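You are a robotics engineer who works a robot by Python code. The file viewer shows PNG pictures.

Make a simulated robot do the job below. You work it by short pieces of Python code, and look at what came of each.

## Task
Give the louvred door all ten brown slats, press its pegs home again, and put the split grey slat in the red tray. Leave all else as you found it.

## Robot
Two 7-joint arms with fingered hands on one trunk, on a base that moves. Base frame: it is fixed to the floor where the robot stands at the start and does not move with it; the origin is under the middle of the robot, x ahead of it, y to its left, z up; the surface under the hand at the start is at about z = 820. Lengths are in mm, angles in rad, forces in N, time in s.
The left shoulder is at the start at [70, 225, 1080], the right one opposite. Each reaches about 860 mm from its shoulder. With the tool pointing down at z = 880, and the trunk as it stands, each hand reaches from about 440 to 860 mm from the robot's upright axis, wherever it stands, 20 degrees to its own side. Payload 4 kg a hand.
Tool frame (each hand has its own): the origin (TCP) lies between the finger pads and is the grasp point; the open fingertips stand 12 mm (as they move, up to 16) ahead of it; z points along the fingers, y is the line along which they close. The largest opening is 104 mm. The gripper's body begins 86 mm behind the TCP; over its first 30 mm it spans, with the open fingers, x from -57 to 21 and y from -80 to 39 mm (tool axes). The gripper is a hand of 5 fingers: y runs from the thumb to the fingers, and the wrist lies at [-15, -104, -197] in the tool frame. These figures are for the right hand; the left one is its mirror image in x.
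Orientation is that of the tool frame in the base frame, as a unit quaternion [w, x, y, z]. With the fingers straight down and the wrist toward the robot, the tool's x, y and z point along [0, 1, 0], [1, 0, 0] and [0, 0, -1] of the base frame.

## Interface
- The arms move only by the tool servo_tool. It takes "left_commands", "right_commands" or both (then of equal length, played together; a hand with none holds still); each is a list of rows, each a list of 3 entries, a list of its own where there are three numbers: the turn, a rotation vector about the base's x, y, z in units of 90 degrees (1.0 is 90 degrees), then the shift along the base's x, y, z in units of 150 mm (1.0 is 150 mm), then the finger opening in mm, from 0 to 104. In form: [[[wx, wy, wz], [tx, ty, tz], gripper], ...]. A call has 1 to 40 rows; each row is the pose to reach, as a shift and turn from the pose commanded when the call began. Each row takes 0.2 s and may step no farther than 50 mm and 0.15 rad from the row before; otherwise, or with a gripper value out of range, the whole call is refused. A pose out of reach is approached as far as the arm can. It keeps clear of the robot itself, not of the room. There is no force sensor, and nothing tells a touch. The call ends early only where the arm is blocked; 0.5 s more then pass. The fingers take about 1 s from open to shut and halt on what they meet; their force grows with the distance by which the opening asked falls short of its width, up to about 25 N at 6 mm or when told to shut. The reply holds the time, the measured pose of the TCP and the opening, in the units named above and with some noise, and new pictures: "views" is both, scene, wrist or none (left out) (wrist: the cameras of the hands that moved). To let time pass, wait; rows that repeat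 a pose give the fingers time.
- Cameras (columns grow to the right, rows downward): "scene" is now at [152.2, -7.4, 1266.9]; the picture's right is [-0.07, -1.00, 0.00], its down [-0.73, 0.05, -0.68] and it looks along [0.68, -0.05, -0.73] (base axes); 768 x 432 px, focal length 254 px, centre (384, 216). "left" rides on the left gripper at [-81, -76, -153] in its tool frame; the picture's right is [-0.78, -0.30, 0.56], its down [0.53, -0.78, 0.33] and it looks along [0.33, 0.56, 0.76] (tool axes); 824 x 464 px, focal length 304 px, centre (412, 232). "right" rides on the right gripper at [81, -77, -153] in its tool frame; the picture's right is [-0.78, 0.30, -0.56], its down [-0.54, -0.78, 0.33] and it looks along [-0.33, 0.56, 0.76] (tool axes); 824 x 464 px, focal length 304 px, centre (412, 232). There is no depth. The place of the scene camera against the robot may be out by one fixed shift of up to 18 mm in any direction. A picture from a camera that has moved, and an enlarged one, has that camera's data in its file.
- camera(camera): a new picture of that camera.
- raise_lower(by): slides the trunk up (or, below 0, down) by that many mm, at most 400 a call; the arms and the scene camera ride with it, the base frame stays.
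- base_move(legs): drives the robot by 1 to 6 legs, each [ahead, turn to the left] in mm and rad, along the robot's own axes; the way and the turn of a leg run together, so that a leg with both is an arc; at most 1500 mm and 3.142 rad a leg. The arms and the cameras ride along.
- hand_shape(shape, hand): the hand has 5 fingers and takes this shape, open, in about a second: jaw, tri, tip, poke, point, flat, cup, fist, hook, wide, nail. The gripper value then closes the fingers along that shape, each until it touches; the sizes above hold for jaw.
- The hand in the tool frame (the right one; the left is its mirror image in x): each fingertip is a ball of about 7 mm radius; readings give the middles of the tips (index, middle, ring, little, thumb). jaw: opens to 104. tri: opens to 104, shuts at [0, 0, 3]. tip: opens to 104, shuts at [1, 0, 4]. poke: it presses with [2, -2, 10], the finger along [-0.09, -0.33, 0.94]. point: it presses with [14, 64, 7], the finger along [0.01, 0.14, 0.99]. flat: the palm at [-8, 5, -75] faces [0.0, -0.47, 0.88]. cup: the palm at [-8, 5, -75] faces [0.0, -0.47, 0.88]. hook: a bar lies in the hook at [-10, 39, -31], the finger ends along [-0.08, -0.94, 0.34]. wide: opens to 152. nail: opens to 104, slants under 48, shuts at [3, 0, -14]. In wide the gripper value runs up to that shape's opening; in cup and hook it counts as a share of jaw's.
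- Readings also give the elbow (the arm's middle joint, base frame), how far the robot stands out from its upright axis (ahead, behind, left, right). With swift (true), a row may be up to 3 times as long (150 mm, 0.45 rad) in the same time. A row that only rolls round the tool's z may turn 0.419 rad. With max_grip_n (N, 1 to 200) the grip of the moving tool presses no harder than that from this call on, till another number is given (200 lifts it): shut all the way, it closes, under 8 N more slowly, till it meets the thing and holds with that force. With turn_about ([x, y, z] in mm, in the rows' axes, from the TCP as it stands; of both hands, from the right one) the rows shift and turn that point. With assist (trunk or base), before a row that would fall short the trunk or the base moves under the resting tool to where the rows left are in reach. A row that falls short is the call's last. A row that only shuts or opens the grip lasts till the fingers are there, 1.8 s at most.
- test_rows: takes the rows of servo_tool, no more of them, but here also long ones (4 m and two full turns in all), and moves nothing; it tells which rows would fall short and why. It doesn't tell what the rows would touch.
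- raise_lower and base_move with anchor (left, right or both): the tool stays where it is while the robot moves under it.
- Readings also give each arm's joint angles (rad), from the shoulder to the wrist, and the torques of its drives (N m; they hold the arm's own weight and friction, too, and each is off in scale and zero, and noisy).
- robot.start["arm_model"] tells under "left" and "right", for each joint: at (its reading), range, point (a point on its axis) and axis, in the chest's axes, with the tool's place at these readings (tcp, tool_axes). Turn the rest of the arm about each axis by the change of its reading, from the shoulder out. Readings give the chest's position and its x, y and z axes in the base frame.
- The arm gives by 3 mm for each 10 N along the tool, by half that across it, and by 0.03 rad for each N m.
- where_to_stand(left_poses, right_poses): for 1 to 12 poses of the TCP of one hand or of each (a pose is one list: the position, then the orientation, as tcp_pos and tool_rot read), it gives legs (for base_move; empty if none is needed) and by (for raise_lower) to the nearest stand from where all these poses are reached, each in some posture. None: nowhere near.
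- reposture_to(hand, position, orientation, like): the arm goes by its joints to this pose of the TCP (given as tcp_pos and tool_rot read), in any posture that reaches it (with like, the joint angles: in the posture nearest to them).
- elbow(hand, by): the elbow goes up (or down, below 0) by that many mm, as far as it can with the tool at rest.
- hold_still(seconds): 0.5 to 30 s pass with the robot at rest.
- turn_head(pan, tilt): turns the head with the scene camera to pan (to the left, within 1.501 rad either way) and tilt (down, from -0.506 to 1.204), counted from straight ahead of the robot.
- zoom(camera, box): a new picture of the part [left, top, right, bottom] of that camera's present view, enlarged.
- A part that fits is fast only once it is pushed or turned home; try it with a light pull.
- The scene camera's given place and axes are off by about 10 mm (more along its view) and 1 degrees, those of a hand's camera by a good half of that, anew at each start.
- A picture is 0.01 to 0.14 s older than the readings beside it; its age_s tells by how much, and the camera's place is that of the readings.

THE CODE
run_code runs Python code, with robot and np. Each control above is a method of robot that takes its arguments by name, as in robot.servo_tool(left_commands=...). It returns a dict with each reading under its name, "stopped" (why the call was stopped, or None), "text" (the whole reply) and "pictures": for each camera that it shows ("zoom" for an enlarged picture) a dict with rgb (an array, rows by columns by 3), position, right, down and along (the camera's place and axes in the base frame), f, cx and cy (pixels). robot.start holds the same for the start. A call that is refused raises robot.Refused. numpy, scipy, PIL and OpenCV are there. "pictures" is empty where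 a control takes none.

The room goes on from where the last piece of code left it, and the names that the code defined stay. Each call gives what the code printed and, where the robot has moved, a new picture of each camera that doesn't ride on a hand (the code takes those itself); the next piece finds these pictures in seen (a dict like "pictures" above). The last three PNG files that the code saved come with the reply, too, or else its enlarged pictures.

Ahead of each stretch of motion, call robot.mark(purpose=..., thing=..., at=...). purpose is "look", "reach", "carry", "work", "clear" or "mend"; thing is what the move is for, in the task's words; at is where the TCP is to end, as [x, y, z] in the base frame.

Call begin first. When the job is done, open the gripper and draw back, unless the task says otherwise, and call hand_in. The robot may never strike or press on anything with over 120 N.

Request:
begin()

```text
The code runs in /workdir/runs/start0.
time: 0.0
left_tcp_pos: [560.5, 220.0, 1004.9]
left_tool_rot: [0.0, 0.707, 0.707, 0.0]
left_finger_gap: 103.8
left_shape: jaw
left_fingertips: [[-5.6, 58.2, 3.4], [10.7, 59.1, 3.9], [28.3, 59.9, -0.4], [43.3, 57.0, -19.4], [0.5, -58.9, 1.2]]
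left_joint angles: [1.086, 0.539, -0.443, 1.899, 0.728, -2.009, 0.604]
left_joint torques: [14.89, 1.95, 4.07, 1.9, -0.42, 0.65, 0.04]
left_elbow: [332.1, 387.2, 963.2]
right_tcp_pos: [550.2, -263.6, 1043.6]
right_tool_rot: [0.0, 0.707, 0.707, -0.001]
right_finger_gap: 103.7
right_shape: jaw
right_fingertips: [[5.9, 57.6, 3.0], [-11.0, 59.6, 4.1], [-28.4, 59.8, 0.5], [-43.4, 56.6, -18.7], [0.6, -58.9, 1.5]]
right_joint angles: [1.435, 0.911, -0.862, 1.871, -1.99, 1.737, -2.384]
right_joint torques: [12.58, 0.87, 5.09, 0.16, -0.53, -0.88, 0.02]
right_elbow: [282.8, -477.0, 1063.6]
trunk travel left (down, up): [-575.0, 365.0]
robot x, y, heading: [0.0, 1.2, -0.003]
stands out: [637.0, 270.0, 465.0, 556.0]
chest position: [0.6, -0.2, 1078.9]
chest axes: [[1.0, 0.0, -0.0002], [0.0, 1.0, 0.0], [0.0002, 0.0, 1.0]]
head pan, tilt: [-0.072, 0.82]
at 0 s; pictures: scene
```

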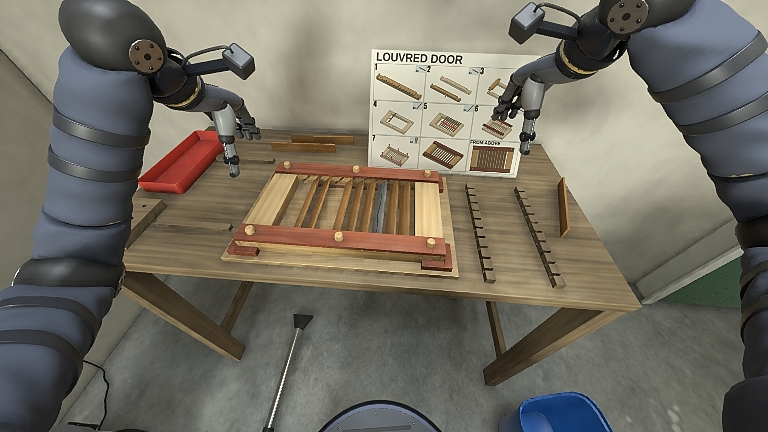

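```python
from PIL import Image
import json
print(robot.start.keys())
def save(p,name):
    Image.fromarray(np.asarray(p['rgb']).astype(np.uint8)).save(name)
def z(cam,box,name):
    r=robot.zoom(camera=cam,box=box)
    p=r['pictures']['zoom']; save(p,name); print(name,p['rgb'].shape,{k:v for k,v in p.items() if k!='rgb'})
    return p
p1=z('scene',[360,40,540,185],'a.png')
p2=z('scene',[210,140,470,290],'b.png')
p3=z('scene',[120,110,380,260],'c.png')
```

```text
dict_keys(['stopped', 'text', 'time', 'left_tcp_pos', 'left_tool_rot', 'left_finger_gap', 'left_shape', 'left_fingertips', 'left_joint angles', 'left_joint torques', 'left_elbow', 'right_tcp_pos', 'right_tool_rot', 'right_finger_gap', 'right_shape', 'right_fingertips', 'right_joint angles', 'right_joint torques', 'right_elbow', 'trunk travel left (down, up)', 'robot x, y, heading', 'stands out', 'chest position', 'chest axes', 'head pan, tilt', 'pictures', 'arm_model'])
a.png (432, 768, 3) {'position': array([ 152.2,   -7.4, 1266.9]), 'right': array([-0.0715, -0.9974,  0.    ]), 'down': array([-0.7296,  0.0523, -0.6818]), 'along': array([ 0.6801, -0.0488, -0.7315]), 'f': 755.7, 'cx': 187.4, 'cy': 524.4, 'age_s': 0.097}
b.png (432, 768, 3) {'position': array([ 152.2,   -7.4, 1266.9]), 'right': array([-0.0715, -0.9974,  0.    ]), 'down': array([-0.7296,  0.0523, -0.6818]), 'along': array([ 0.6801, -0.0488, -0.7315]), 'f': 730.5, 'cx': 510.7, 'cy': 218.9, 'age_s': 0.097}
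c.png (432, 768, 3) {'position': array([ 152.2,   -7.4, 1266.9]), 'right': array([-0.0715, -0.9974,  0.    ]), 'down': array([-0.7296,  0.0523, -0.6818]), 'along': array([ 0.6801, -0.0488, -0.7315]), 'f': 730.5, 'cx': 769.9, 'cy': 305.3, 'age_s': 0.097}
at 0 s; pictures: a.png, b.png, c.png
```

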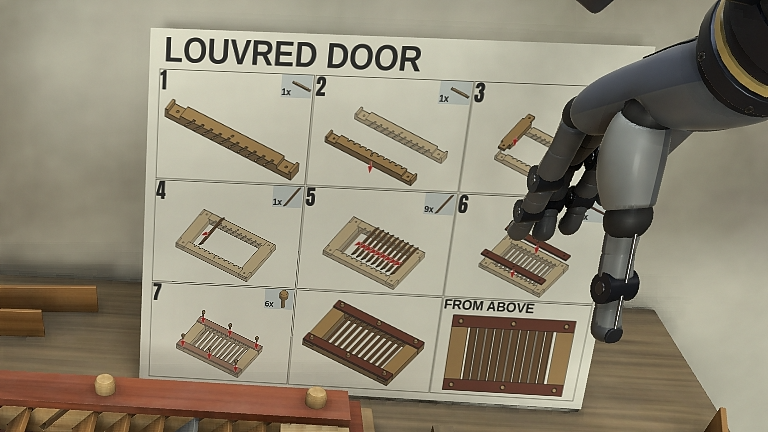

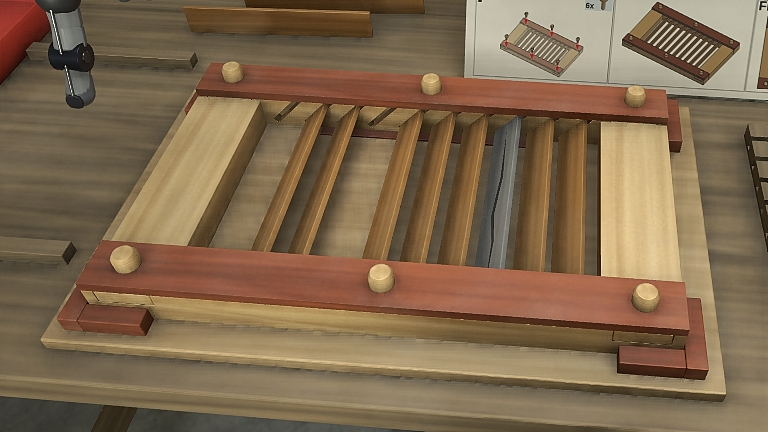

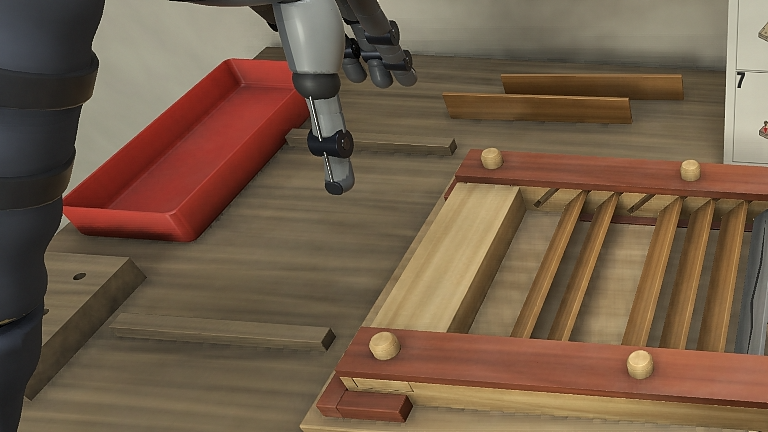

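```python
p1=z('scene',[440,150,620,300],'a.png')
r=robot.camera(camera='left'); save(r['pictures']['left'],'b.png'); print({k:v for k,v in r['pictures']['left'].items() if k!='rgb'})
r=robot.camera(camera='right'); save(r['pictures']['right'],'c.png'); print({k:v for k,v in r['pictures']['right'].items() if k!='rgb'})
print(robot.start['arm_model'])
```

```text
a.png (432, 768, 3) {'position': array([ 152.2,   -7.4, 1266.9]), 'right': array([-0.0715, -0.9974,  0.    ]), 'down': array([-0.7296,  0.0523, -0.6818]), 'along': array([ 0.6801, -0.0488, -0.7315]), 'f': 730.5, 'cx': -36.5, 'cy': 190.1, 'age_s': 0.097}
{'position': array([ 484.6,  138.8, 1159.2]), 'right': array([-0.2945, -0.7772, -0.5562]), 'down': array([-0.7786,  0.5326, -0.332 ]), 'along': array([ 0.5541,  0.3353, -0.762 ]), 'f': 304.1, 'cx': 412.0, 'cy': 232.0, 'age_s': 0.112}
{'position': array([ 473.2, -182.2, 1194.5]), 'right': array([ 0.2968, -0.776 ,  0.5565]), 'down': array([-0.776 , -0.5356, -0.333 ]), 'along': array([ 0.5566, -0.333 , -0.7611]), 'f': 304.1, 'cx': 412.0, 'cy': 232.0, 'age_s': 0.104}
{'left': {'at': [1.0849, 0.54018, -0.44331, 1.89857, 0.7285, -2.00957, 0.60388], 'range': [[-1.15192, 2.96706], [-0.40143, 2.56563], [-2.56563, 2.56563], [0.03491, 2.51327], [-2.86234, 2.86234], [-2.00713, 2.00713], [-3.00197, 3.00197]], 'point': [[69.8, 155.0, 0.1], [69.8, 225.0, 0.1], [144.9, 275.9, -39.6], [332.4, 387.4, -118.2], [384.5, 343.8, -43.1], [456.1, 235.5, 122.9], [489.2, 235.5, 79.0]], 'axis': [[0.0, -1.0, 0.0], [0.4669, 0.0, 0.8843], [-0.7584, -0.5142, 0.4005], [0.2105, -0.7748, -0.5961], [-0.3398, 0.5138, -0.7878], [-0.4532, -0.8234, -0.3415], [-0.6017, -0.0001, 0.7987]], 'slides': [False, False, False, False, False, False, False], 'tcp': [560.5, 220.5, -74.3], 'tool_axes': [[-0.0004, 1.0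, -0.0001], [1.0, 0.0004, -0.0002], [-0.0002, -0.0001, -1.0]]}, 'right': {'at': [1.43431, 0.91036, -0.86149, 1.87099, -1.9895, 1.73695, -2.38377], 'range': [[-1.15192, 2.96706], [-0.40143, 2.56563], [-2.56563, 2.56563], [0.03491, 2.51327], [-2.86234, 2.86234], [-2.00713, 2.00713], [-3.00197, 3.00197]], 'point': [[69.8, -155.0, 0.1], [69.8, -225.0, 0.1], [130.0, -303.2, -8.2], [284.0, -476.3, -16.1], [346.5, -421.4, 41.5], [446.0, -278.4, 160.3], [479.1, -278.4, 116.3]], 'axis': [[0.0, -1.0, 0.0], [-0.1358, 0.0, -0.9907], [0.6077, -0.7898, -0.0833], [-0.4066, -0.3995, 0.8216], [0.472, 0.6781, 0.5633], [-0.5493, 0.726, -0.4137], [0.6019, 0.0004, -0.7986]], 'slides': [False, False, False, False, False, False, False], 'tcp': [550.4, -263.3, -37.0], 'tool_axes': [[-0.0005, 1.0, 0.0001], [1.0, 0.0005, 0.0001], [0.0001, 0.0001, -1.0]]}}
at 0 s; pictures: a.png, b.png, c.png
```

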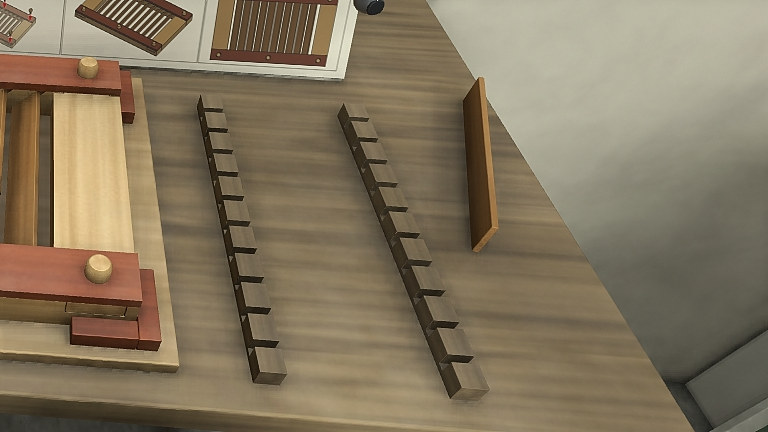

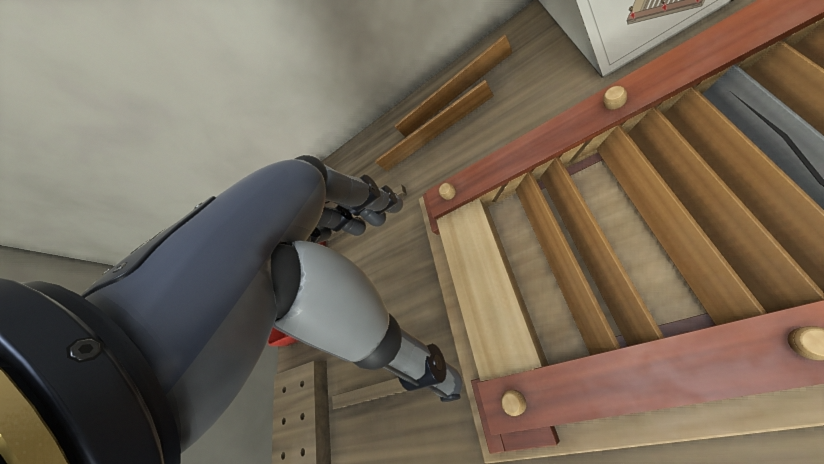

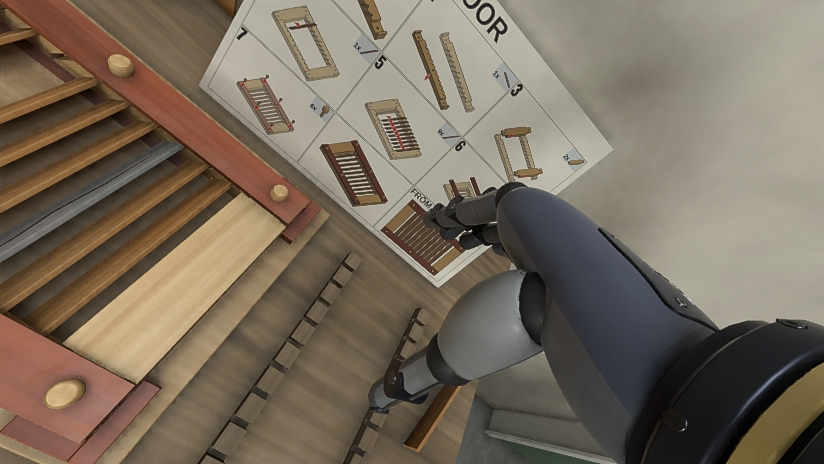

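```python
p1=z('right',[220,0,480,170],'a.png')
p2=z('right',[340,0,620,200],'b.png')
p3=z('left',[420,70,720,260],'c.png')
```

```text
a.png (464, 824, 3) {'position': array([ 473.2, -182.2, 1194.5]), 'right': array([ 0.2968, -0.776 ,  0.5565]), 'down': array([-0.776 , -0.5356, -0.333 ]), 'along': array([ 0.5566, -0.333 , -0.7611]), 'f': 830.1, 'cx': 581.2, 'cy': 633.2, 'age_s': 0.104}
b.png (464, 824, 3) {'position': array([ 473.2, -182.2, 1194.5]), 'right': array([ 0.2968, -0.776 ,  0.5565]), 'down': array([-0.776 , -0.5356, -0.333 ]), 'along': array([ 0.5566, -0.333 , -0.7611]), 'f': 705.6, 'cx': 254.2, 'cy': 538.2, 'age_s': 0.104}
c.png (464, 824, 3) {'position': array([ 484.6,  138.8, 1159.2]), 'right': array([-0.2945, -0.7772, -0.5562]), 'down': array([-0.7786,  0.5326, -0.332 ]), 'along': array([ 0.5541,  0.3353, -0.762 ]), 'f': 742.7, 'cx': 26.1, 'cy': 395.6, 'age_s': 0.112}
at 0 s; pictures: a.png, b.png, c.png
```

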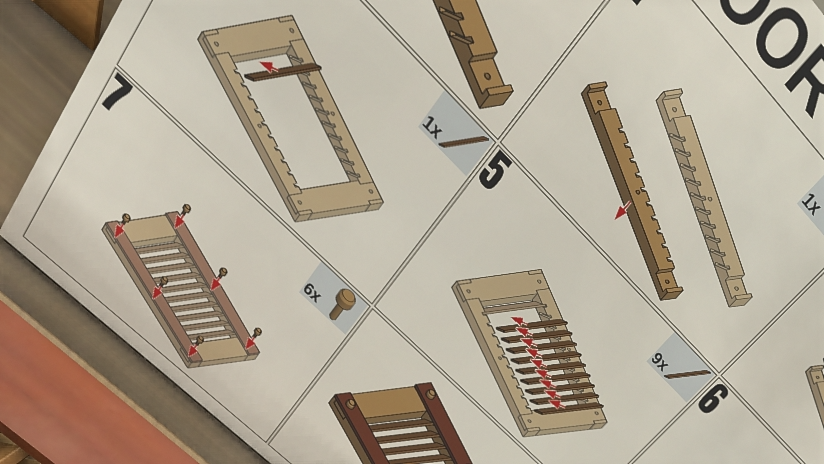

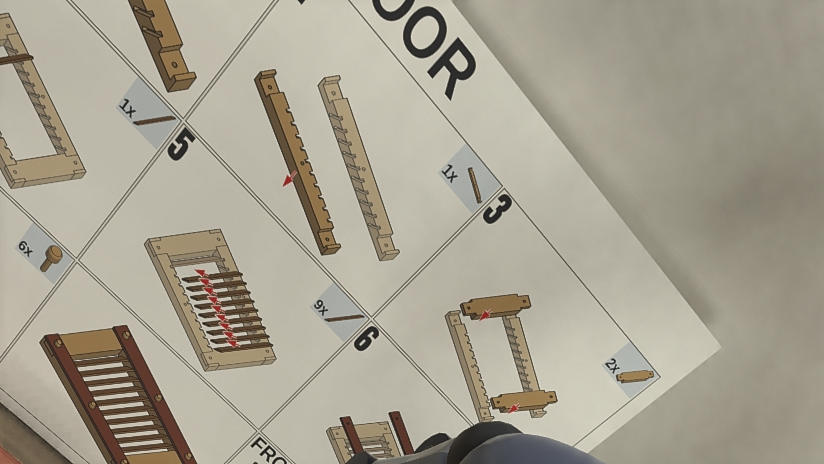

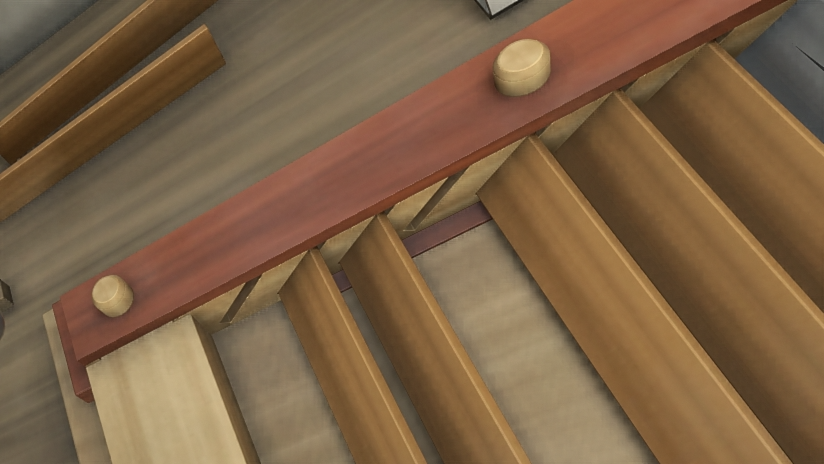

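```python
import time, cv2, pickle
from scipy.spatial.transform import Rotation as Rot
def cam_of(p): return {k:(np.array(v,float) if k in('position','right','down','along') else v) for k,v in p.items() if k!='rgb'}
def mosaic(cam,box=None,s=4):
    base=robot.camera(camera=cam)['pictures'][cam]
    H,W=base['rgb'].shape[:2]
    if box is None: box=[0,0,W,H]
    out=cv2.resize(np.asarray(base['rgb']).astype(np.uint8),None,fx=s,fy=s,interpolation=cv2.INTER_CUBIC)
    w,h=W/s,H/s
    nx=int(np.ceil((box[2]-box[0])/w)); ny=int(np.ceil((box[3]-box[1])/h))
    for i in range(nx):
        for j in range(ny):
            x0=min(box[0]+i*w,W-w); y0=min(box[1]+j*h,H-h)
            p=robot.zoom(camera=cam,box=[x0,y0,x0+w,y0+h])['pictures']['zoom']
            ox=int(round(base['cx']*s-p['cx'])); oy=int(round(base['cy']*s-p['cy']))
            im=np.asarray(p['rgb']).astype(np.uint8)
            hh=min(im.shape[0],out.shape[0]-oy); ww=min(im.shape[1],out.shape[1]-ox)
            out[oy:oy+hh,ox:ox+ww]=im[:hh,:ww]
    c=cam_of(p); c['f']=p['f']; c['cx']=base['cx']*s; c['cy']=base['cy']*s; c['rgb']=out
    return c
t=time.time()
S0=mosaic('scene',[120,100,650,316],s=4); print(time.time()-t, S0['f'])
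L0=mosaic('left',[206,0,824,464],s=4); print(time.time()-t)
R0=mosaic('right',[0,0,618,464],s=4); print(time.time()-t)
def proj(c,P):
    P=np.asarray(P,float)-c['position']
    zc=P@c['along']
    return np.stack([c['cx']+c['f']*(P@c['right'])/zc, c['cy']+c['f']*(P@c['down'])/zc],-1)
def ray(c,u,v):
    d=c['along']+c['right']*(u-c['cx'])/c['f']+c['down']*(v-c['cy'])/c['f']; return d/np.linalg.norm(d)
def onz(c,u,v,zz):
    d=ray(c,u,v); return c['position']+d*(zz-c['position'][2])/d[2]
def top(c,zz,xr,yr,res=1.0,grid=50):
    # picture: up=+x, right=-y
    xs=np.arange(xr[1],xr[0],-res); ys=np.arange(yr[1],yr[0],-res)
    X,Y=np.meshgrid(xs,ys,indexing='ij')
    uv=proj(c,np.stack([X,Y,np.full_like(X,zz)],-1)).astype(np.float32)-0.5
    im=cv2.remap(c['rgb'],uv[...,0],uv[...,1],cv2.INTER_LINEAR)
    if grid:
        ov=im.copy()
        for x in range(int(np.ceil(xr[0]/grid))*grid,int(xr[1])+1,grid):
            r=int(round((xr[1]-x)/res)); cv2.line(ov,(0,r),(im.shape[1],r),(0,255,255),1)
        for y in range(int(np.ceil(yr[0]/grid))*grid,int(yr[1])+1,grid):
            q=int(round((yr[1]-y)/res)); cv2.line(ov,(q,0),(q,im.shape[0]),(0,255,255),1)
        im=cv2.addWeighted(im,0.72,ov,0.28,0)
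        for x in range(int(np.ceil(xr[0]/grid))*grid,int(xr[1])+1,grid):
            r=int(round((xr[1]-x)/res)); cv2.putText(im,str(x),(2,r-2),0,0.4,(255,255,0),1)
        for y in range(int(np.ceil(yr[0]/grid))*grid,int(yr[1])+1,grid):
            q=int(round((yr[1]-y)/res)); cv2.putText(im,str(y),(q+2,12),0,0.4,(255,255,0),1)
    return im
def sv(im,name): Image.fromarray(im).save(name)
sv(top(S0,820,[400,950],[-600,700],1.0),'a.png')
sv(top(L0,820,[400,950],[-600,700],1.0),'b.png')
sv(top(R0,820,[400,950],[-600,700],1.0),'c.png')
```

```text
5.021200656890869 1014.5
14.348129034042358
23.54788827896118
at 0 s; pictures: a.png, b.png, c.png
```

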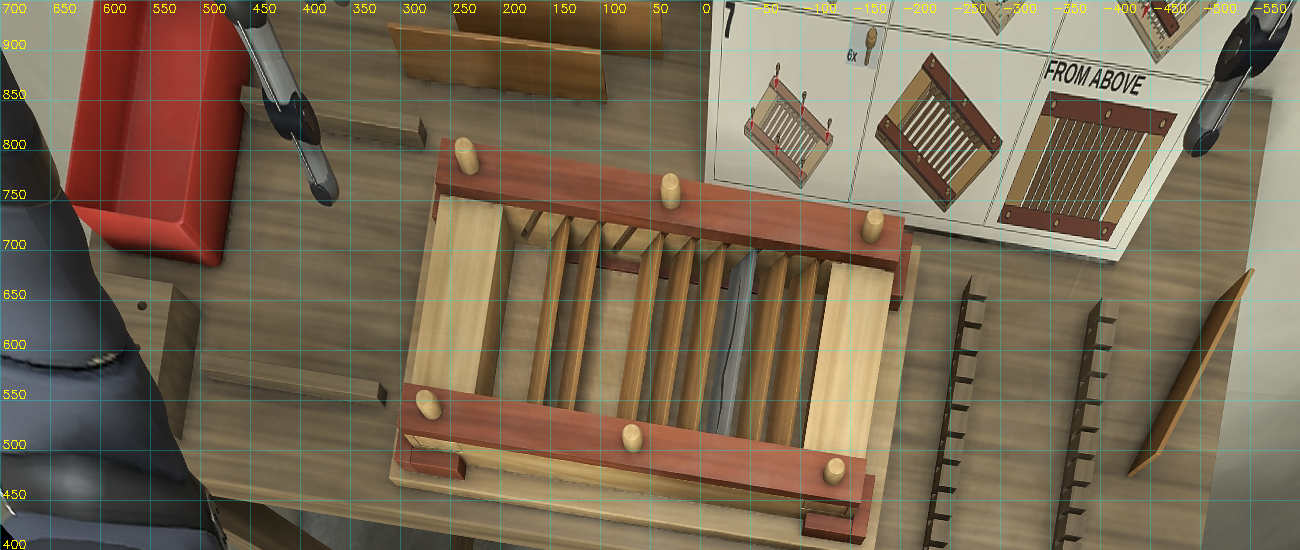

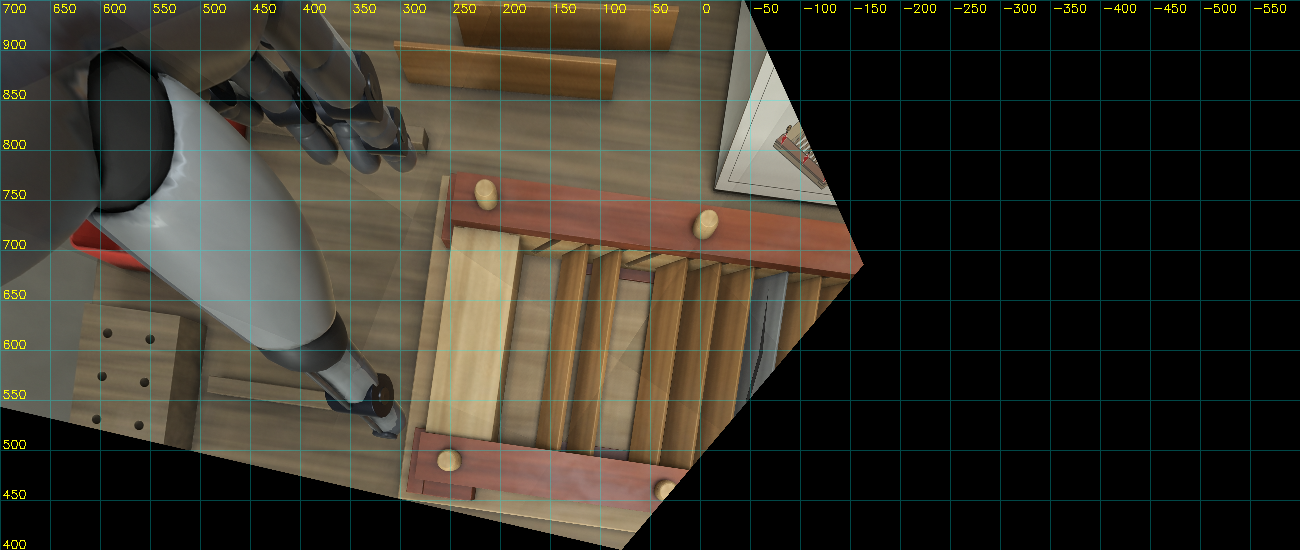

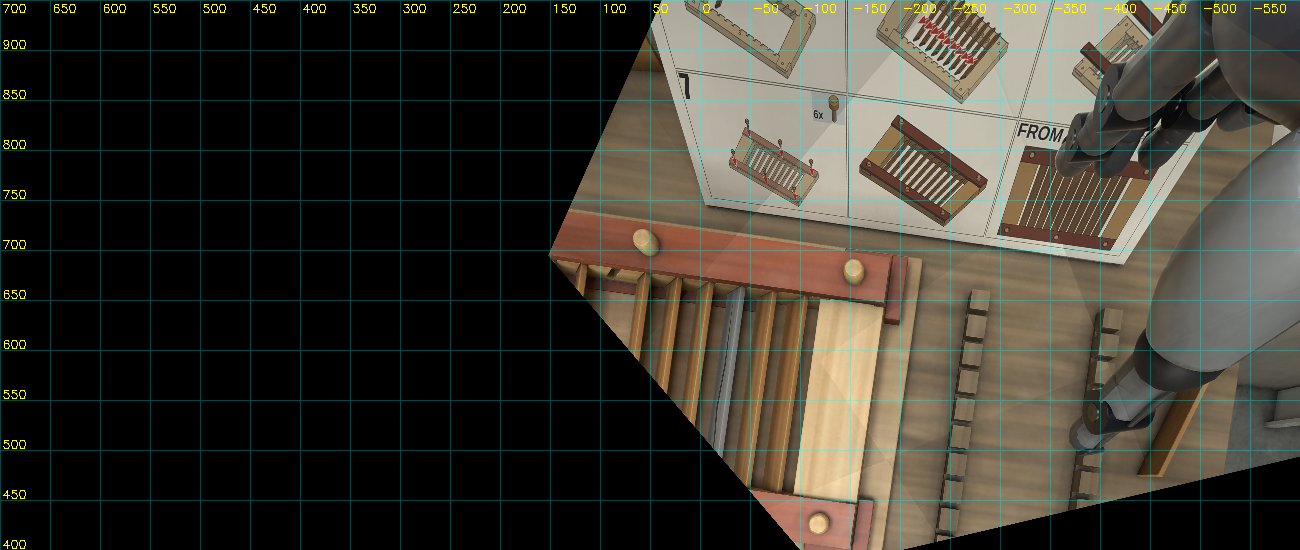

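```python
def crop(c,box,sc=1.0,step=50):
    x0,y0,x1,y1=[int(v) for v in box]
    im=c['rgb'][max(y0,0):y1,max(x0,0):x1]; x0=max(x0,0); y0=max(y0,0)
    im=cv2.resize(im,None,fx=sc,fy=sc,interpolation=cv2.INTER_CUBIC)
    if step:
        ov=im.copy()
        for x in range((x0//step+1)*step,x1,step):
            q=int((x-x0)*sc); cv2.line(ov,(q,0),(q,im.shape[0]),(0,255,255),1)
        for y in range((y0//step+1)*step,y1,step):
            q=int((y-y0)*sc); cv2.line(ov,(0,q),(im.shape[1],q),(0,255,255),1)
        im=cv2.addWeighted(im,0.82,ov,0.18,0)
        for x in range((x0//step+1)*step,x1,step):
            q=int((x-x0)*sc); cv2.putText(im,str(x),(q+1,10),0,0.35,(255,255,0),1)
        for y in range((y0//step+1)*step,y1,step):
            q=int((y-y0)*sc); cv2.putText(im,str(y),(1,q-1),0,0.35,(255,255,0),1)
    return im
sv(crop(S0,[860,600,1880,1140],1.4),'a.png')
sv(crop(L0,[1640,200,2900,1100],1.1,100),'b.png')
sv(crop(L0,[1800,1200,3296,1856],1.0,100),'c.png')
```

```text
at 0 s; pictures: a.png, b.png, c.png
```

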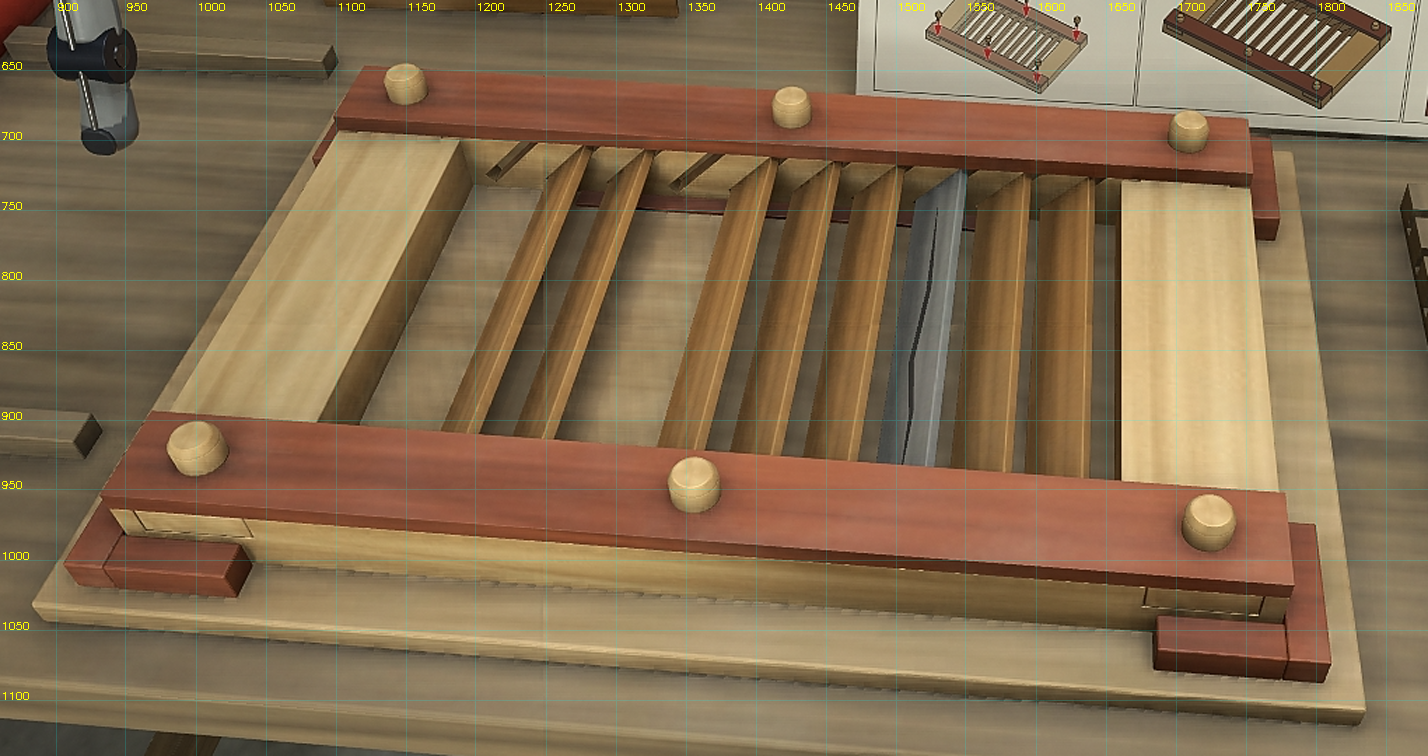

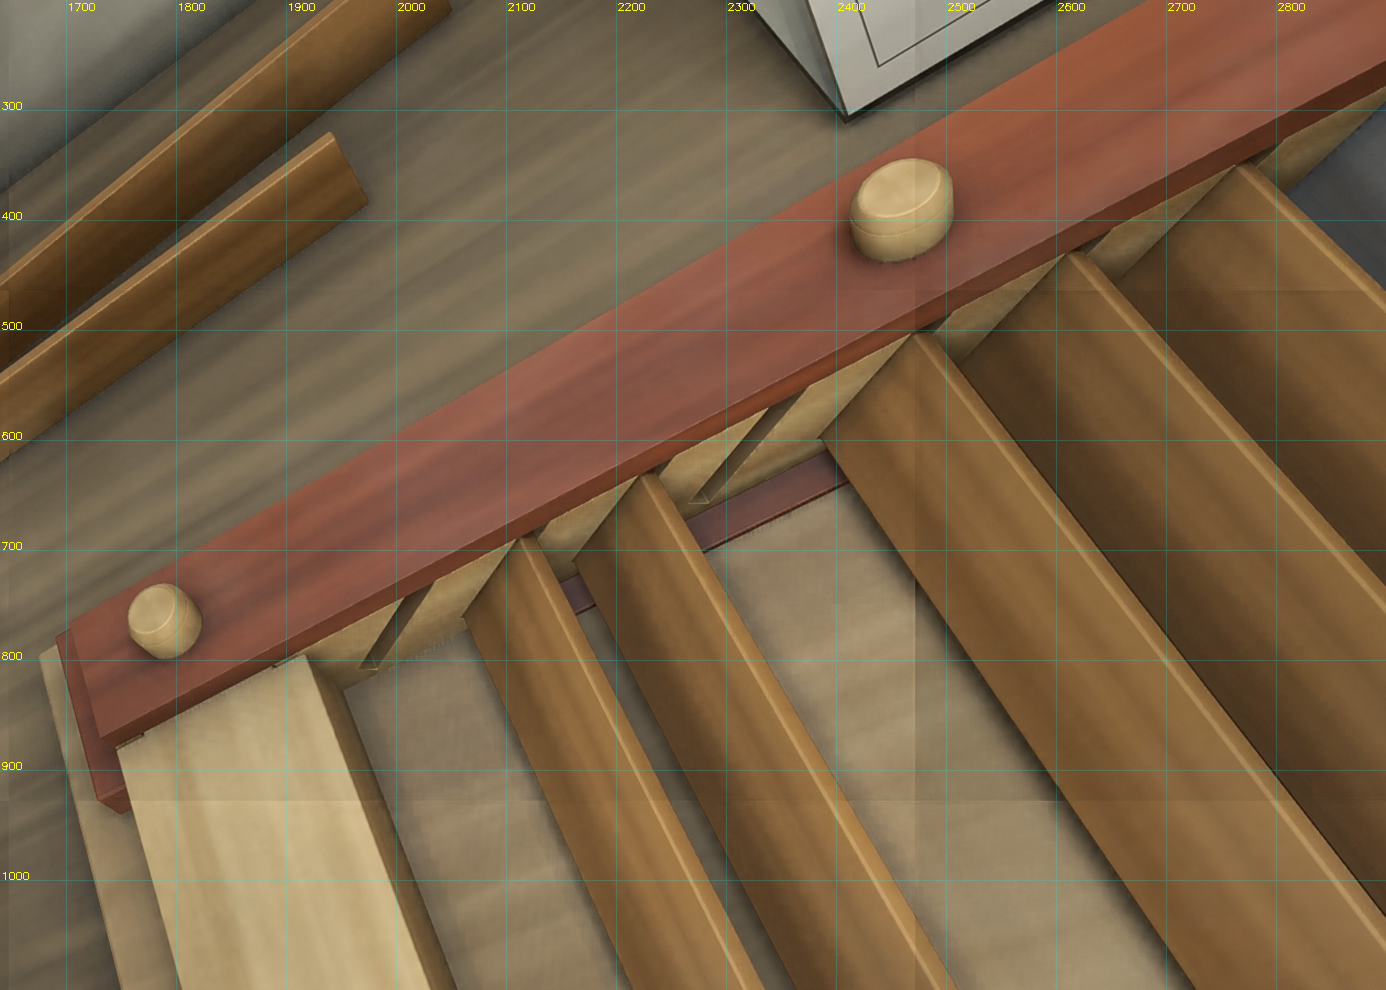

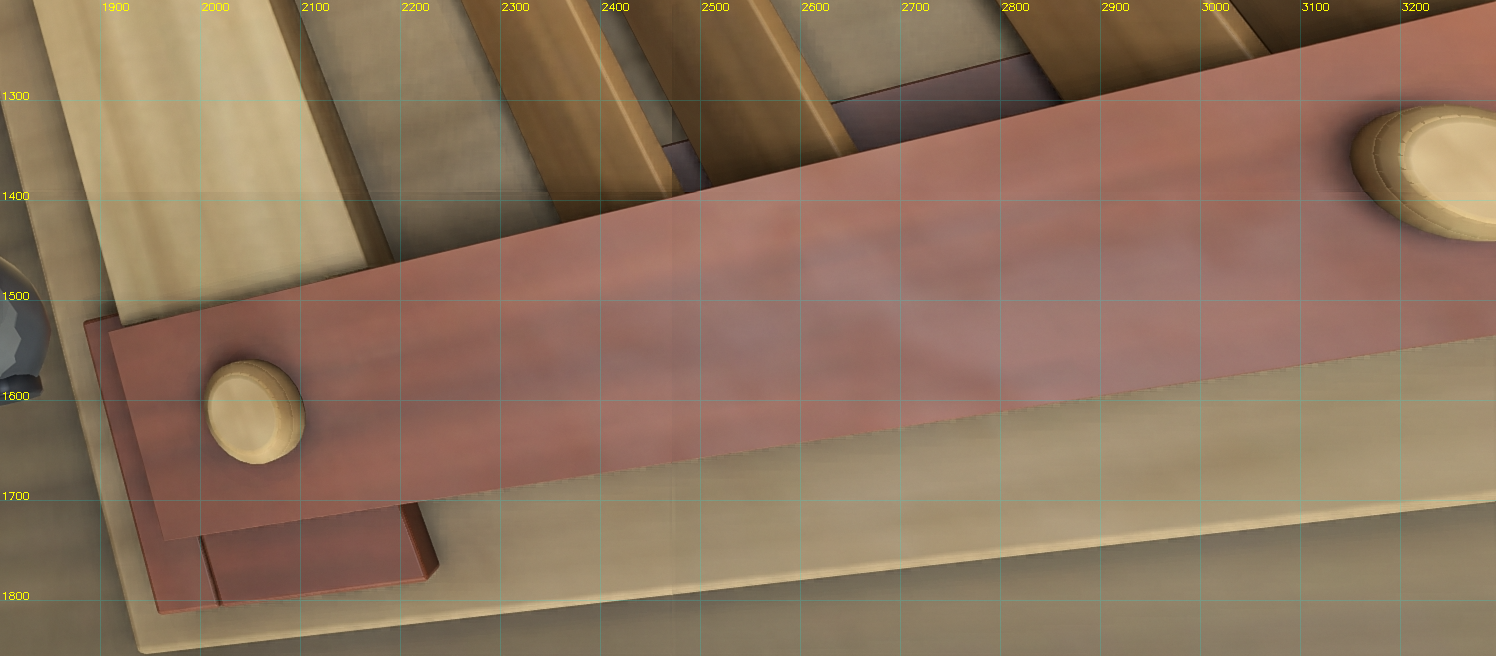

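```python
sv(crop(R0,[0,0,1400,1100],1.0,100),'a.png')
sv(crop(R0,[0,1100,1400,1856],1.0,100),'b.png')
sv(crop(L0,[1000,1200,2000,1856],1.4,100),'c.png')
```

```text
at 0 s; pictures: a.png, b.png, c.png
```

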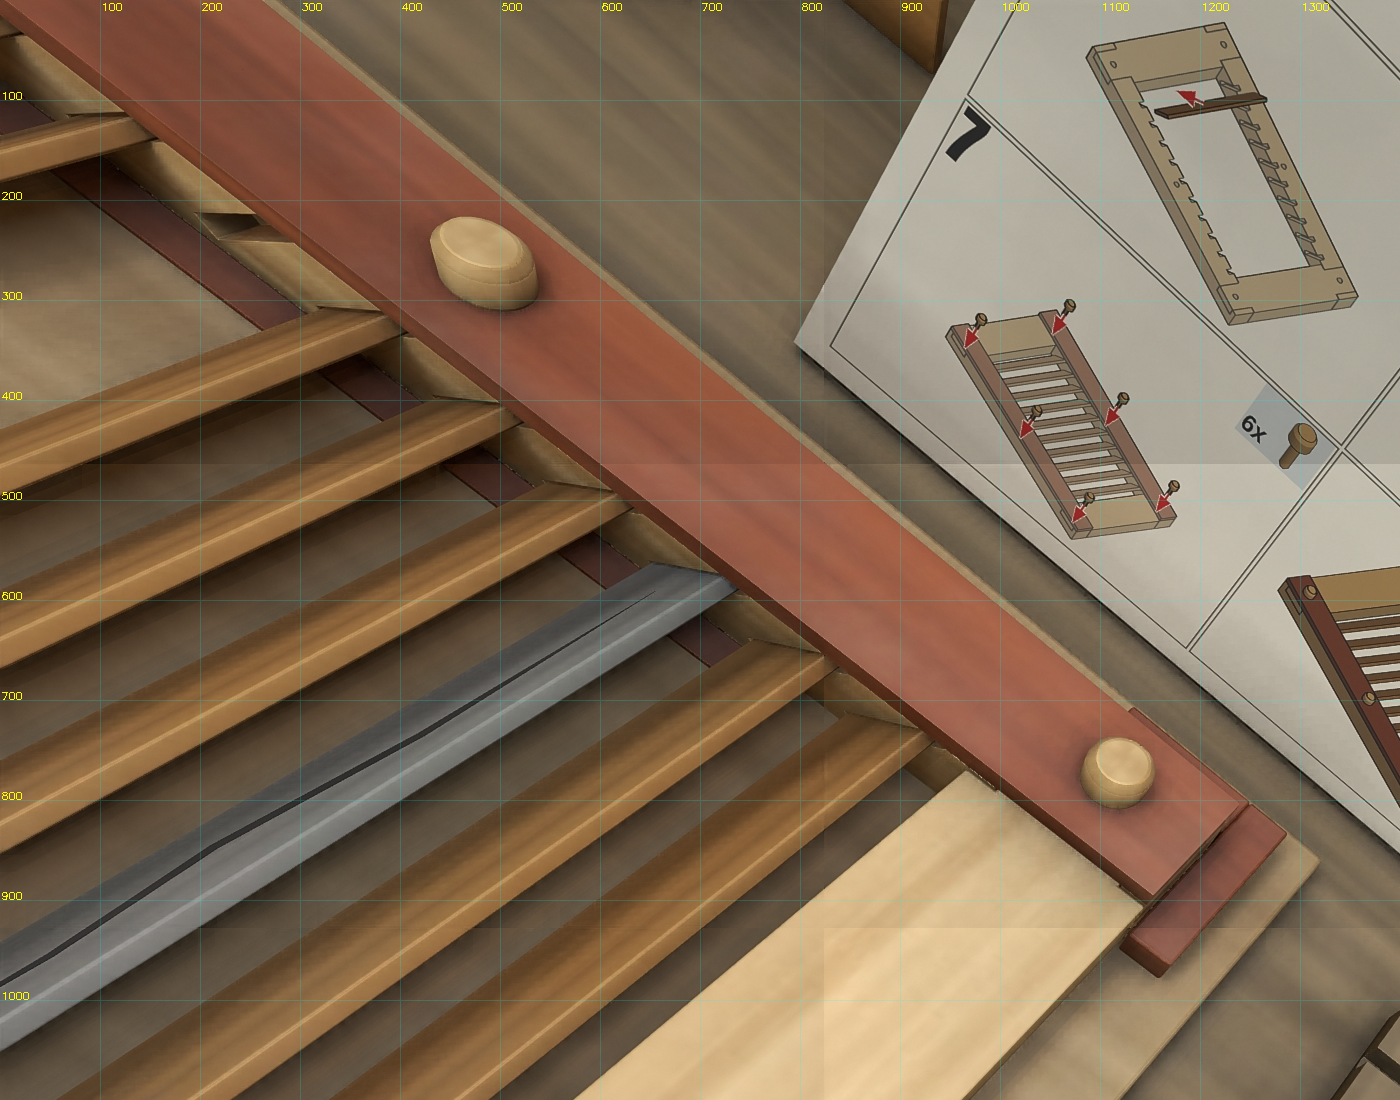

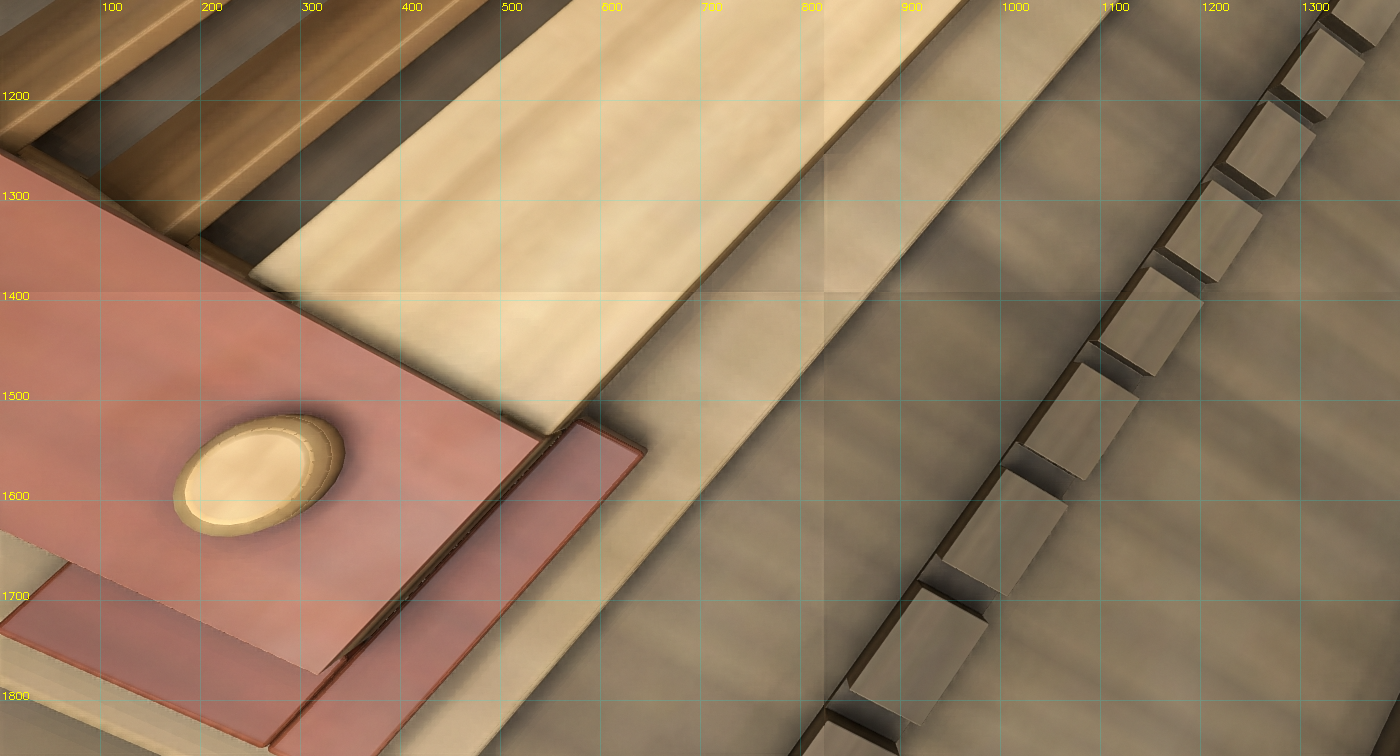

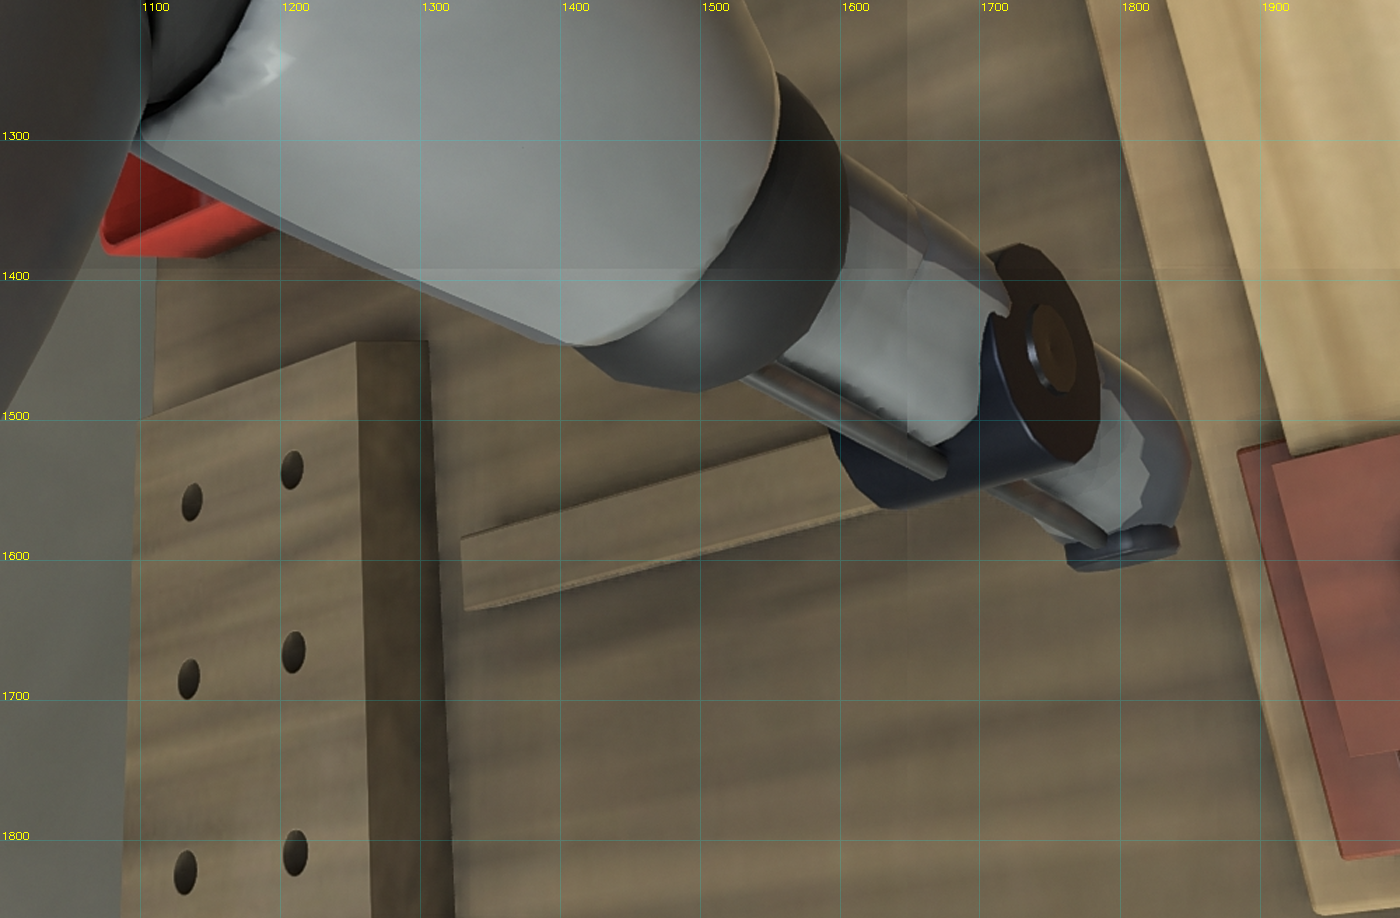

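```python
from scipy.optimize import least_squares
def corr(c,d):
    # d: 3 shift (camera axes, mm), 3 rot (camera axes, rad)
    R=np.stack([c['right'],c['down'],c['along']],1)
    U,_,Vt=np.linalg.svd(R); R=U@Vt
    R2=R@Rot.from_rotvec(d[3:6]).as_matrix()
    o=dict(c); o['position']=c['position']+R@d[:3]; o['right'],o['down'],o['along']=R2[:,0],R2[:,1],R2[:,2]
    return o
def sS(X,Y): return (860+X/1.4,600+Y/1.4)
def sL(X,Y): return (1640+X/1.1,200+Y/1.1)
# door frame: a = ahead (along slats), b = left (along stiles)
def dpt(g,name):
    x0,y0,yaw,zt,L,W,w,pb,pa,zp=g[:10]
    T={'F_fl':(W/2,L/2,zt),'F_fr':(W/2,-L/2,zt),'F_nl':(W/2-w,L/2,zt),'F_nr':(W/2-w,-L/2,zt),
       'N_fl':(-W/2+w,L/2,zt),'N_fr':(-W/2+w,-L/2,zt),'N_nl':(-W/2,L/2,zt),'N_nr':(-W/2,-L/2,zt),
       'FL':(pa,pb,zp),'FM':(pa,g[10],zp),'FR':(pa,-pb,zp),'NL':(-pa,pb,zp),'NM':(-pa,g[10],zp),'NR':(-pa,-pb,zp)}
    a,b,zz=T[name]
    return np.array([x0+a*np.cos(yaw)-b*np.sin(yaw),y0+a*np.sin(yaw)+b*np.cos(yaw),zz])
obs0=[('S','F_fl',sS(364,66)),('S','F_fr',sS(1248,119)),('S','F_nl',sS(335,115)),('S','F_nr',sS(1252,172)),
('S','N_fl',sS(151,411)),('S','N_fr',sS(1285,493)),('S','N_nl',sS(101,492)),('S','N_nr',sS(1294,584)),
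('S','FL',sS(404,72)),('S','FM',sS(791,95)),('S','FR',sS(1190,119)),('S','NL',sS(194,435)),('S','NM',sS(693,471)),('S','NR',sS(1211,509)),
('L','F_fl',sL(68,625)),('L','F_nl',sL(101,737)),('L','FL',sL(153,609)),('L','FM',sL(897,188)),('L','N_fl',(1908,1532)),('L','N_nl',(1964,1741)),('L','NL',(2043,1614)),
('R','F_fr',(1242,803)),('R','F_nr',(1153,895)),('R','FM',(478,241)),('R','FR',(1119,760)),('R','N_fr',(540,1440)),('R','N_nr',(318,1774)),('R','NR',(246,1578))]
C0={'S':S0,'L':L0,'R':R0}
def res0(x):
    g=x[:11]; D={'S':x[11:17],'L':x[17:23],'R':x[23:29]}
    cs={k:corr(C0[k],D[k]) for k in D}
    r=[]
    for k,n,uv in obs0: r+=list((proj(cs[k],dpt(g,n))-uv)/1.5)
    r+=list(D['S'][:3]/10)+list(D['S'][3:]/0.012)
    for k in 'LR': r+=list(D[k][:3]/3.5)+list(D[k][3:]/0.007)
    return np.array(r)
x=np.r_[570,60,-0.15,865,410,260,45,180,110,880,0,np.zeros(18)]
sol=least_squares(res0,x,x_scale='jac'); x=sol.x
np.set_printoptions(precision=3,suppress=True,linewidth=160)
print(x[:11]); print(x[11:].reshape(3,6)); print(np.round(sol.fun[:2*len(obs0)].reshape(-1,2)*1.5,1).T)
cov=np.linalg.inv(sol.jac.T@sol.jac); print(np.sqrt(np.diag(cov))[:11])
G=x[:11].copy(); DC={'S':x[11:17],'L':x[17:23],'R':x[23:29]}
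Sc,Lc,Rc=[corr(C0[k],DC[k]) for k in 'SLR']
def tri(*ob):
    A=np.zeros((3,3)); b=np.zeros(3)
    for c,uv in ob:
        d=ray(c,*uv); M=np.eye(3)-np.outer(d,d); A+=M; b+=M@c['position']
    P=np.linalg.solve(A,b)
    return P,[np.round(proj(c,P)-uv,1) for c,uv in ob]
def toD(P):
    P=np.asarray(P,float); c,s=np.cos(G[2]),np.sin(G[2]); dx,dy=P[0]-G[0],P[1]-G[1]
    return np.array([c*dx+s*dy,-s*dx+c*dy,P[2]])
def frD(a,b,zz):
    c,s=np.cos(G[2]),np.sin(G[2]); return np.array([G[0]+a*c-b*s,G[1]+a*s+b*c,zz])
def onplane(c,uv,P0,n):
    d=ray(c,*uv); return c['position']+d*((np.asarray(P0)-c['position'])@n)/(d@n)
def ea(): return np.array([np.cos(G[2]),np.sin(G[2]),0])
def eb(): return np.array([-np.sin(G[2]),np.cos(G[2]),0])
def ona(c,uv,a): return toD(onplane(c,uv,frD(a,0,0),ea()))
ai=G[5]/2-G[6]
print('inner a',ai)
for nm,uv in [('slot1 topL',sL(404,598)),('slot1 topR',sL(435,581)),('slot1 botL',sL(360,668)),('slot1 botR',sL(378,669)),
  ('slot4 topL',sL(768,407)),('slot4 topR',sL(810,385)),('slot4 botL',sL(689,502)),('slot4 botR',sL(709,503)),
  ('slat5 bot',sL(819,436)),('slat5 topL',sL(912,334)),('slat5 topR',sL(931,335)),('rail top',sL(304,655)),('rail bot',sL(343,690)),
  ('slat2 bot',sL(464,617)),('slat2 topL',sL(519,539)),('slat2 topR',sL(535,541))]:
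    print(nm,ona(Lc,uv,ai))
```

```text
[576.064  37.579  -0.137 879.504 412.851 254.462  43.316 180.043 109.074 888.471   1.502]
[[  6.433 -12.749  -3.039  -0.008  -0.004  -0.021]
 [  0.207  -3.056   5.593  -0.002  -0.001   0.002]
 [ -1.32    3.763  -5.276   0.034   0.021   0.016]]
[[  0.4  -0.1  -3.6   1.3   6.   -1.3   1.3  -0.7  -2.2  -1.6   2.8  -3.4  -2.7   3.3   0.6   2.   -3.    0.   -4.3   2.5   1.7  -7.4 -12.8   2.9   7.7  17.7
  -12.1   1.6]
 [ -2.2  -1.9   3.3   3.8  -8.8  -9.2  -0.5  -1.7   1.    1.4   1.8   3.9   4.5   5.2  -5.4   9.5   0.8   0.7 -20.3   4.4   9.5 -10.   -4.2  -0.9  -5.   54.4
  -18.6 -17.4]]
[3.146 2.739 0.004 5.13  5.998 3.797 0.676 2.604 1.617 5.037 0.338]
inner a 83.91510204530502
slot1 topL [ 83.915 122.735 876.537]
slot1 topR [ 83.915 114.768 876.869]
slot1 botL [ 83.915 141.755 857.096]
slot1 botR [ 83.915 138.442 852.679]
slot4 topL [ 83.915  39.462 877.098]
slot4 topR [ 83.915  31.003 877.142]
slot4 botL [ 83.915  59.295 857.104]
slot4 botR [ 83.915  55.487 852.728]
slat5 bot [ 83.915  31.033 857.261]
slat5 topL [ 83.915  11.335 876.444]
slat5 topR [ 83.915   7.892 872.832]
rail top [ 83.915 150.07  874.543]
rail bot [ 83.915 148.92  851.121]
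slat2 bot [ 83.915 113.989 856.477]
slat2 topL [ 83.915  94.455 876.229]
slat2 topR [ 83.915  91.696 872.369]
at 0 s; pictures: none, as the robot has not moved
```

```python
obs0=[o if not(o[0]=='R' and o[1]=='N_fr') else ('R','N_fr',(540,1540)) for o in obs0]
sol=least_squares(res0,x,x_scale='jac'); x=sol.x
print(x[:11]); print(x[11:].reshape(3,6)); print(np.round(sol.fun[:2*len(obs0)].reshape(-1,2)*1.5,1).T)
cov=np.linalg.inv(sol.jac.T@sol.jac); print(np.sqrt(np.diag(cov))[:11])
G=x[:11].copy(); DC={'S':x[11:17],'L':x[17:23],'R':x[23:29]}
Sc,Lc,Rc=[corr(C0[k],DC[k]) for k in 'SLR']
ai=G[5]/2-G[6]
print('inner a',ai)
for nm,uv in [('slot1 topL',sL(404,598)),('slot1 topR',sL(435,581)),('slot1 botL',sL(360,668)),('slot1 botR',sL(378,669)),
  ('slot4 topL',sL(768,407)),('slot4 topR',sL(810,385)),('slot4 botL',sL(689,502)),('slot4 botR',sL(709,503)),
  ('slat5 bot',sL(819,436)),('slat5 topL',sL(912,334)),('slat5 topR',sL(931,335)),('rail top',sL(304,655)),('rail bot',sL(343,690)),
  ('slat2 bot',sL(464,617)),('slat2 topL',sL(519,539)),('slat2 topR',sL(535,541))]:
    print(nm,ona(Lc,uv,ai))
```

```text
[569.265  37.307  -0.142 871.217 417.443 257.791  39.493 179.71  109.323 883.501   0.161]
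[[ 5.268  0.358 -7.756 -0.004  0.001 -0.017]
 [ 4.697  2.772  2.523 -0.002 -0.002  0.007]
 [ 2.024 -4.851 -2.69  -0.005  0.     0.002]]
[[ 0.5 -0.1 -1.1  0.9  1.4  0.   0.2  0.1 -0.5 -0.  -0.1 -1.  -0.3 -0.   1.2 -1.  -0.8  0.3 -0.5 -0.5  1.3 -2.7 -0.1 -0.2  3.5 -0.3  0.5 -0.5]
 [-0.4 -0.2  0.8  0.8 -1.  -0.9  1.1 -0.2 -0.2  0.1  0.2 -0.3  0.2  0.2 -1.2  1.   0.1  0.6 -0.2  0.  -0.2  0.1 -0.7  0.6 -0.5  1.3  0.8 -1.8]]
[3.103 2.74  0.004 5.263 6.099 3.868 0.626 2.61  1.628 5.12  0.341]
inner a 89.40237321995451
slot1 topL [ 89.402 123.527 863.253]
slot1 topR [ 89.402 115.244 863.594]
slot1 botL [ 89.402 143.376 842.997]
slot1 botR [ 89.402 139.948 838.39 ]
slot4 topL [ 89.402  37.028 863.777]
slot4 topR [ 89.402  28.248 863.816]
slot4 botL [ 89.402  57.676 842.961]
slot4 botR [ 89.402  53.734 838.398]
slat5 bot [ 89.402  28.332 843.109]
slat5 topL [ 89.402   7.842 863.075]
slat5 topR [ 89.402   4.279 859.312]
rail top [ 89.402 151.956 861.194]
rail bot [ 89.402 150.854 836.769]
slat2 bot [ 89.402 114.508 842.337]
slat2 topL [ 89.402  94.139 862.912]
slat2 topR [ 89.402  91.285 858.887]
at 0 s; pictures: none, as the robot has not moved
```

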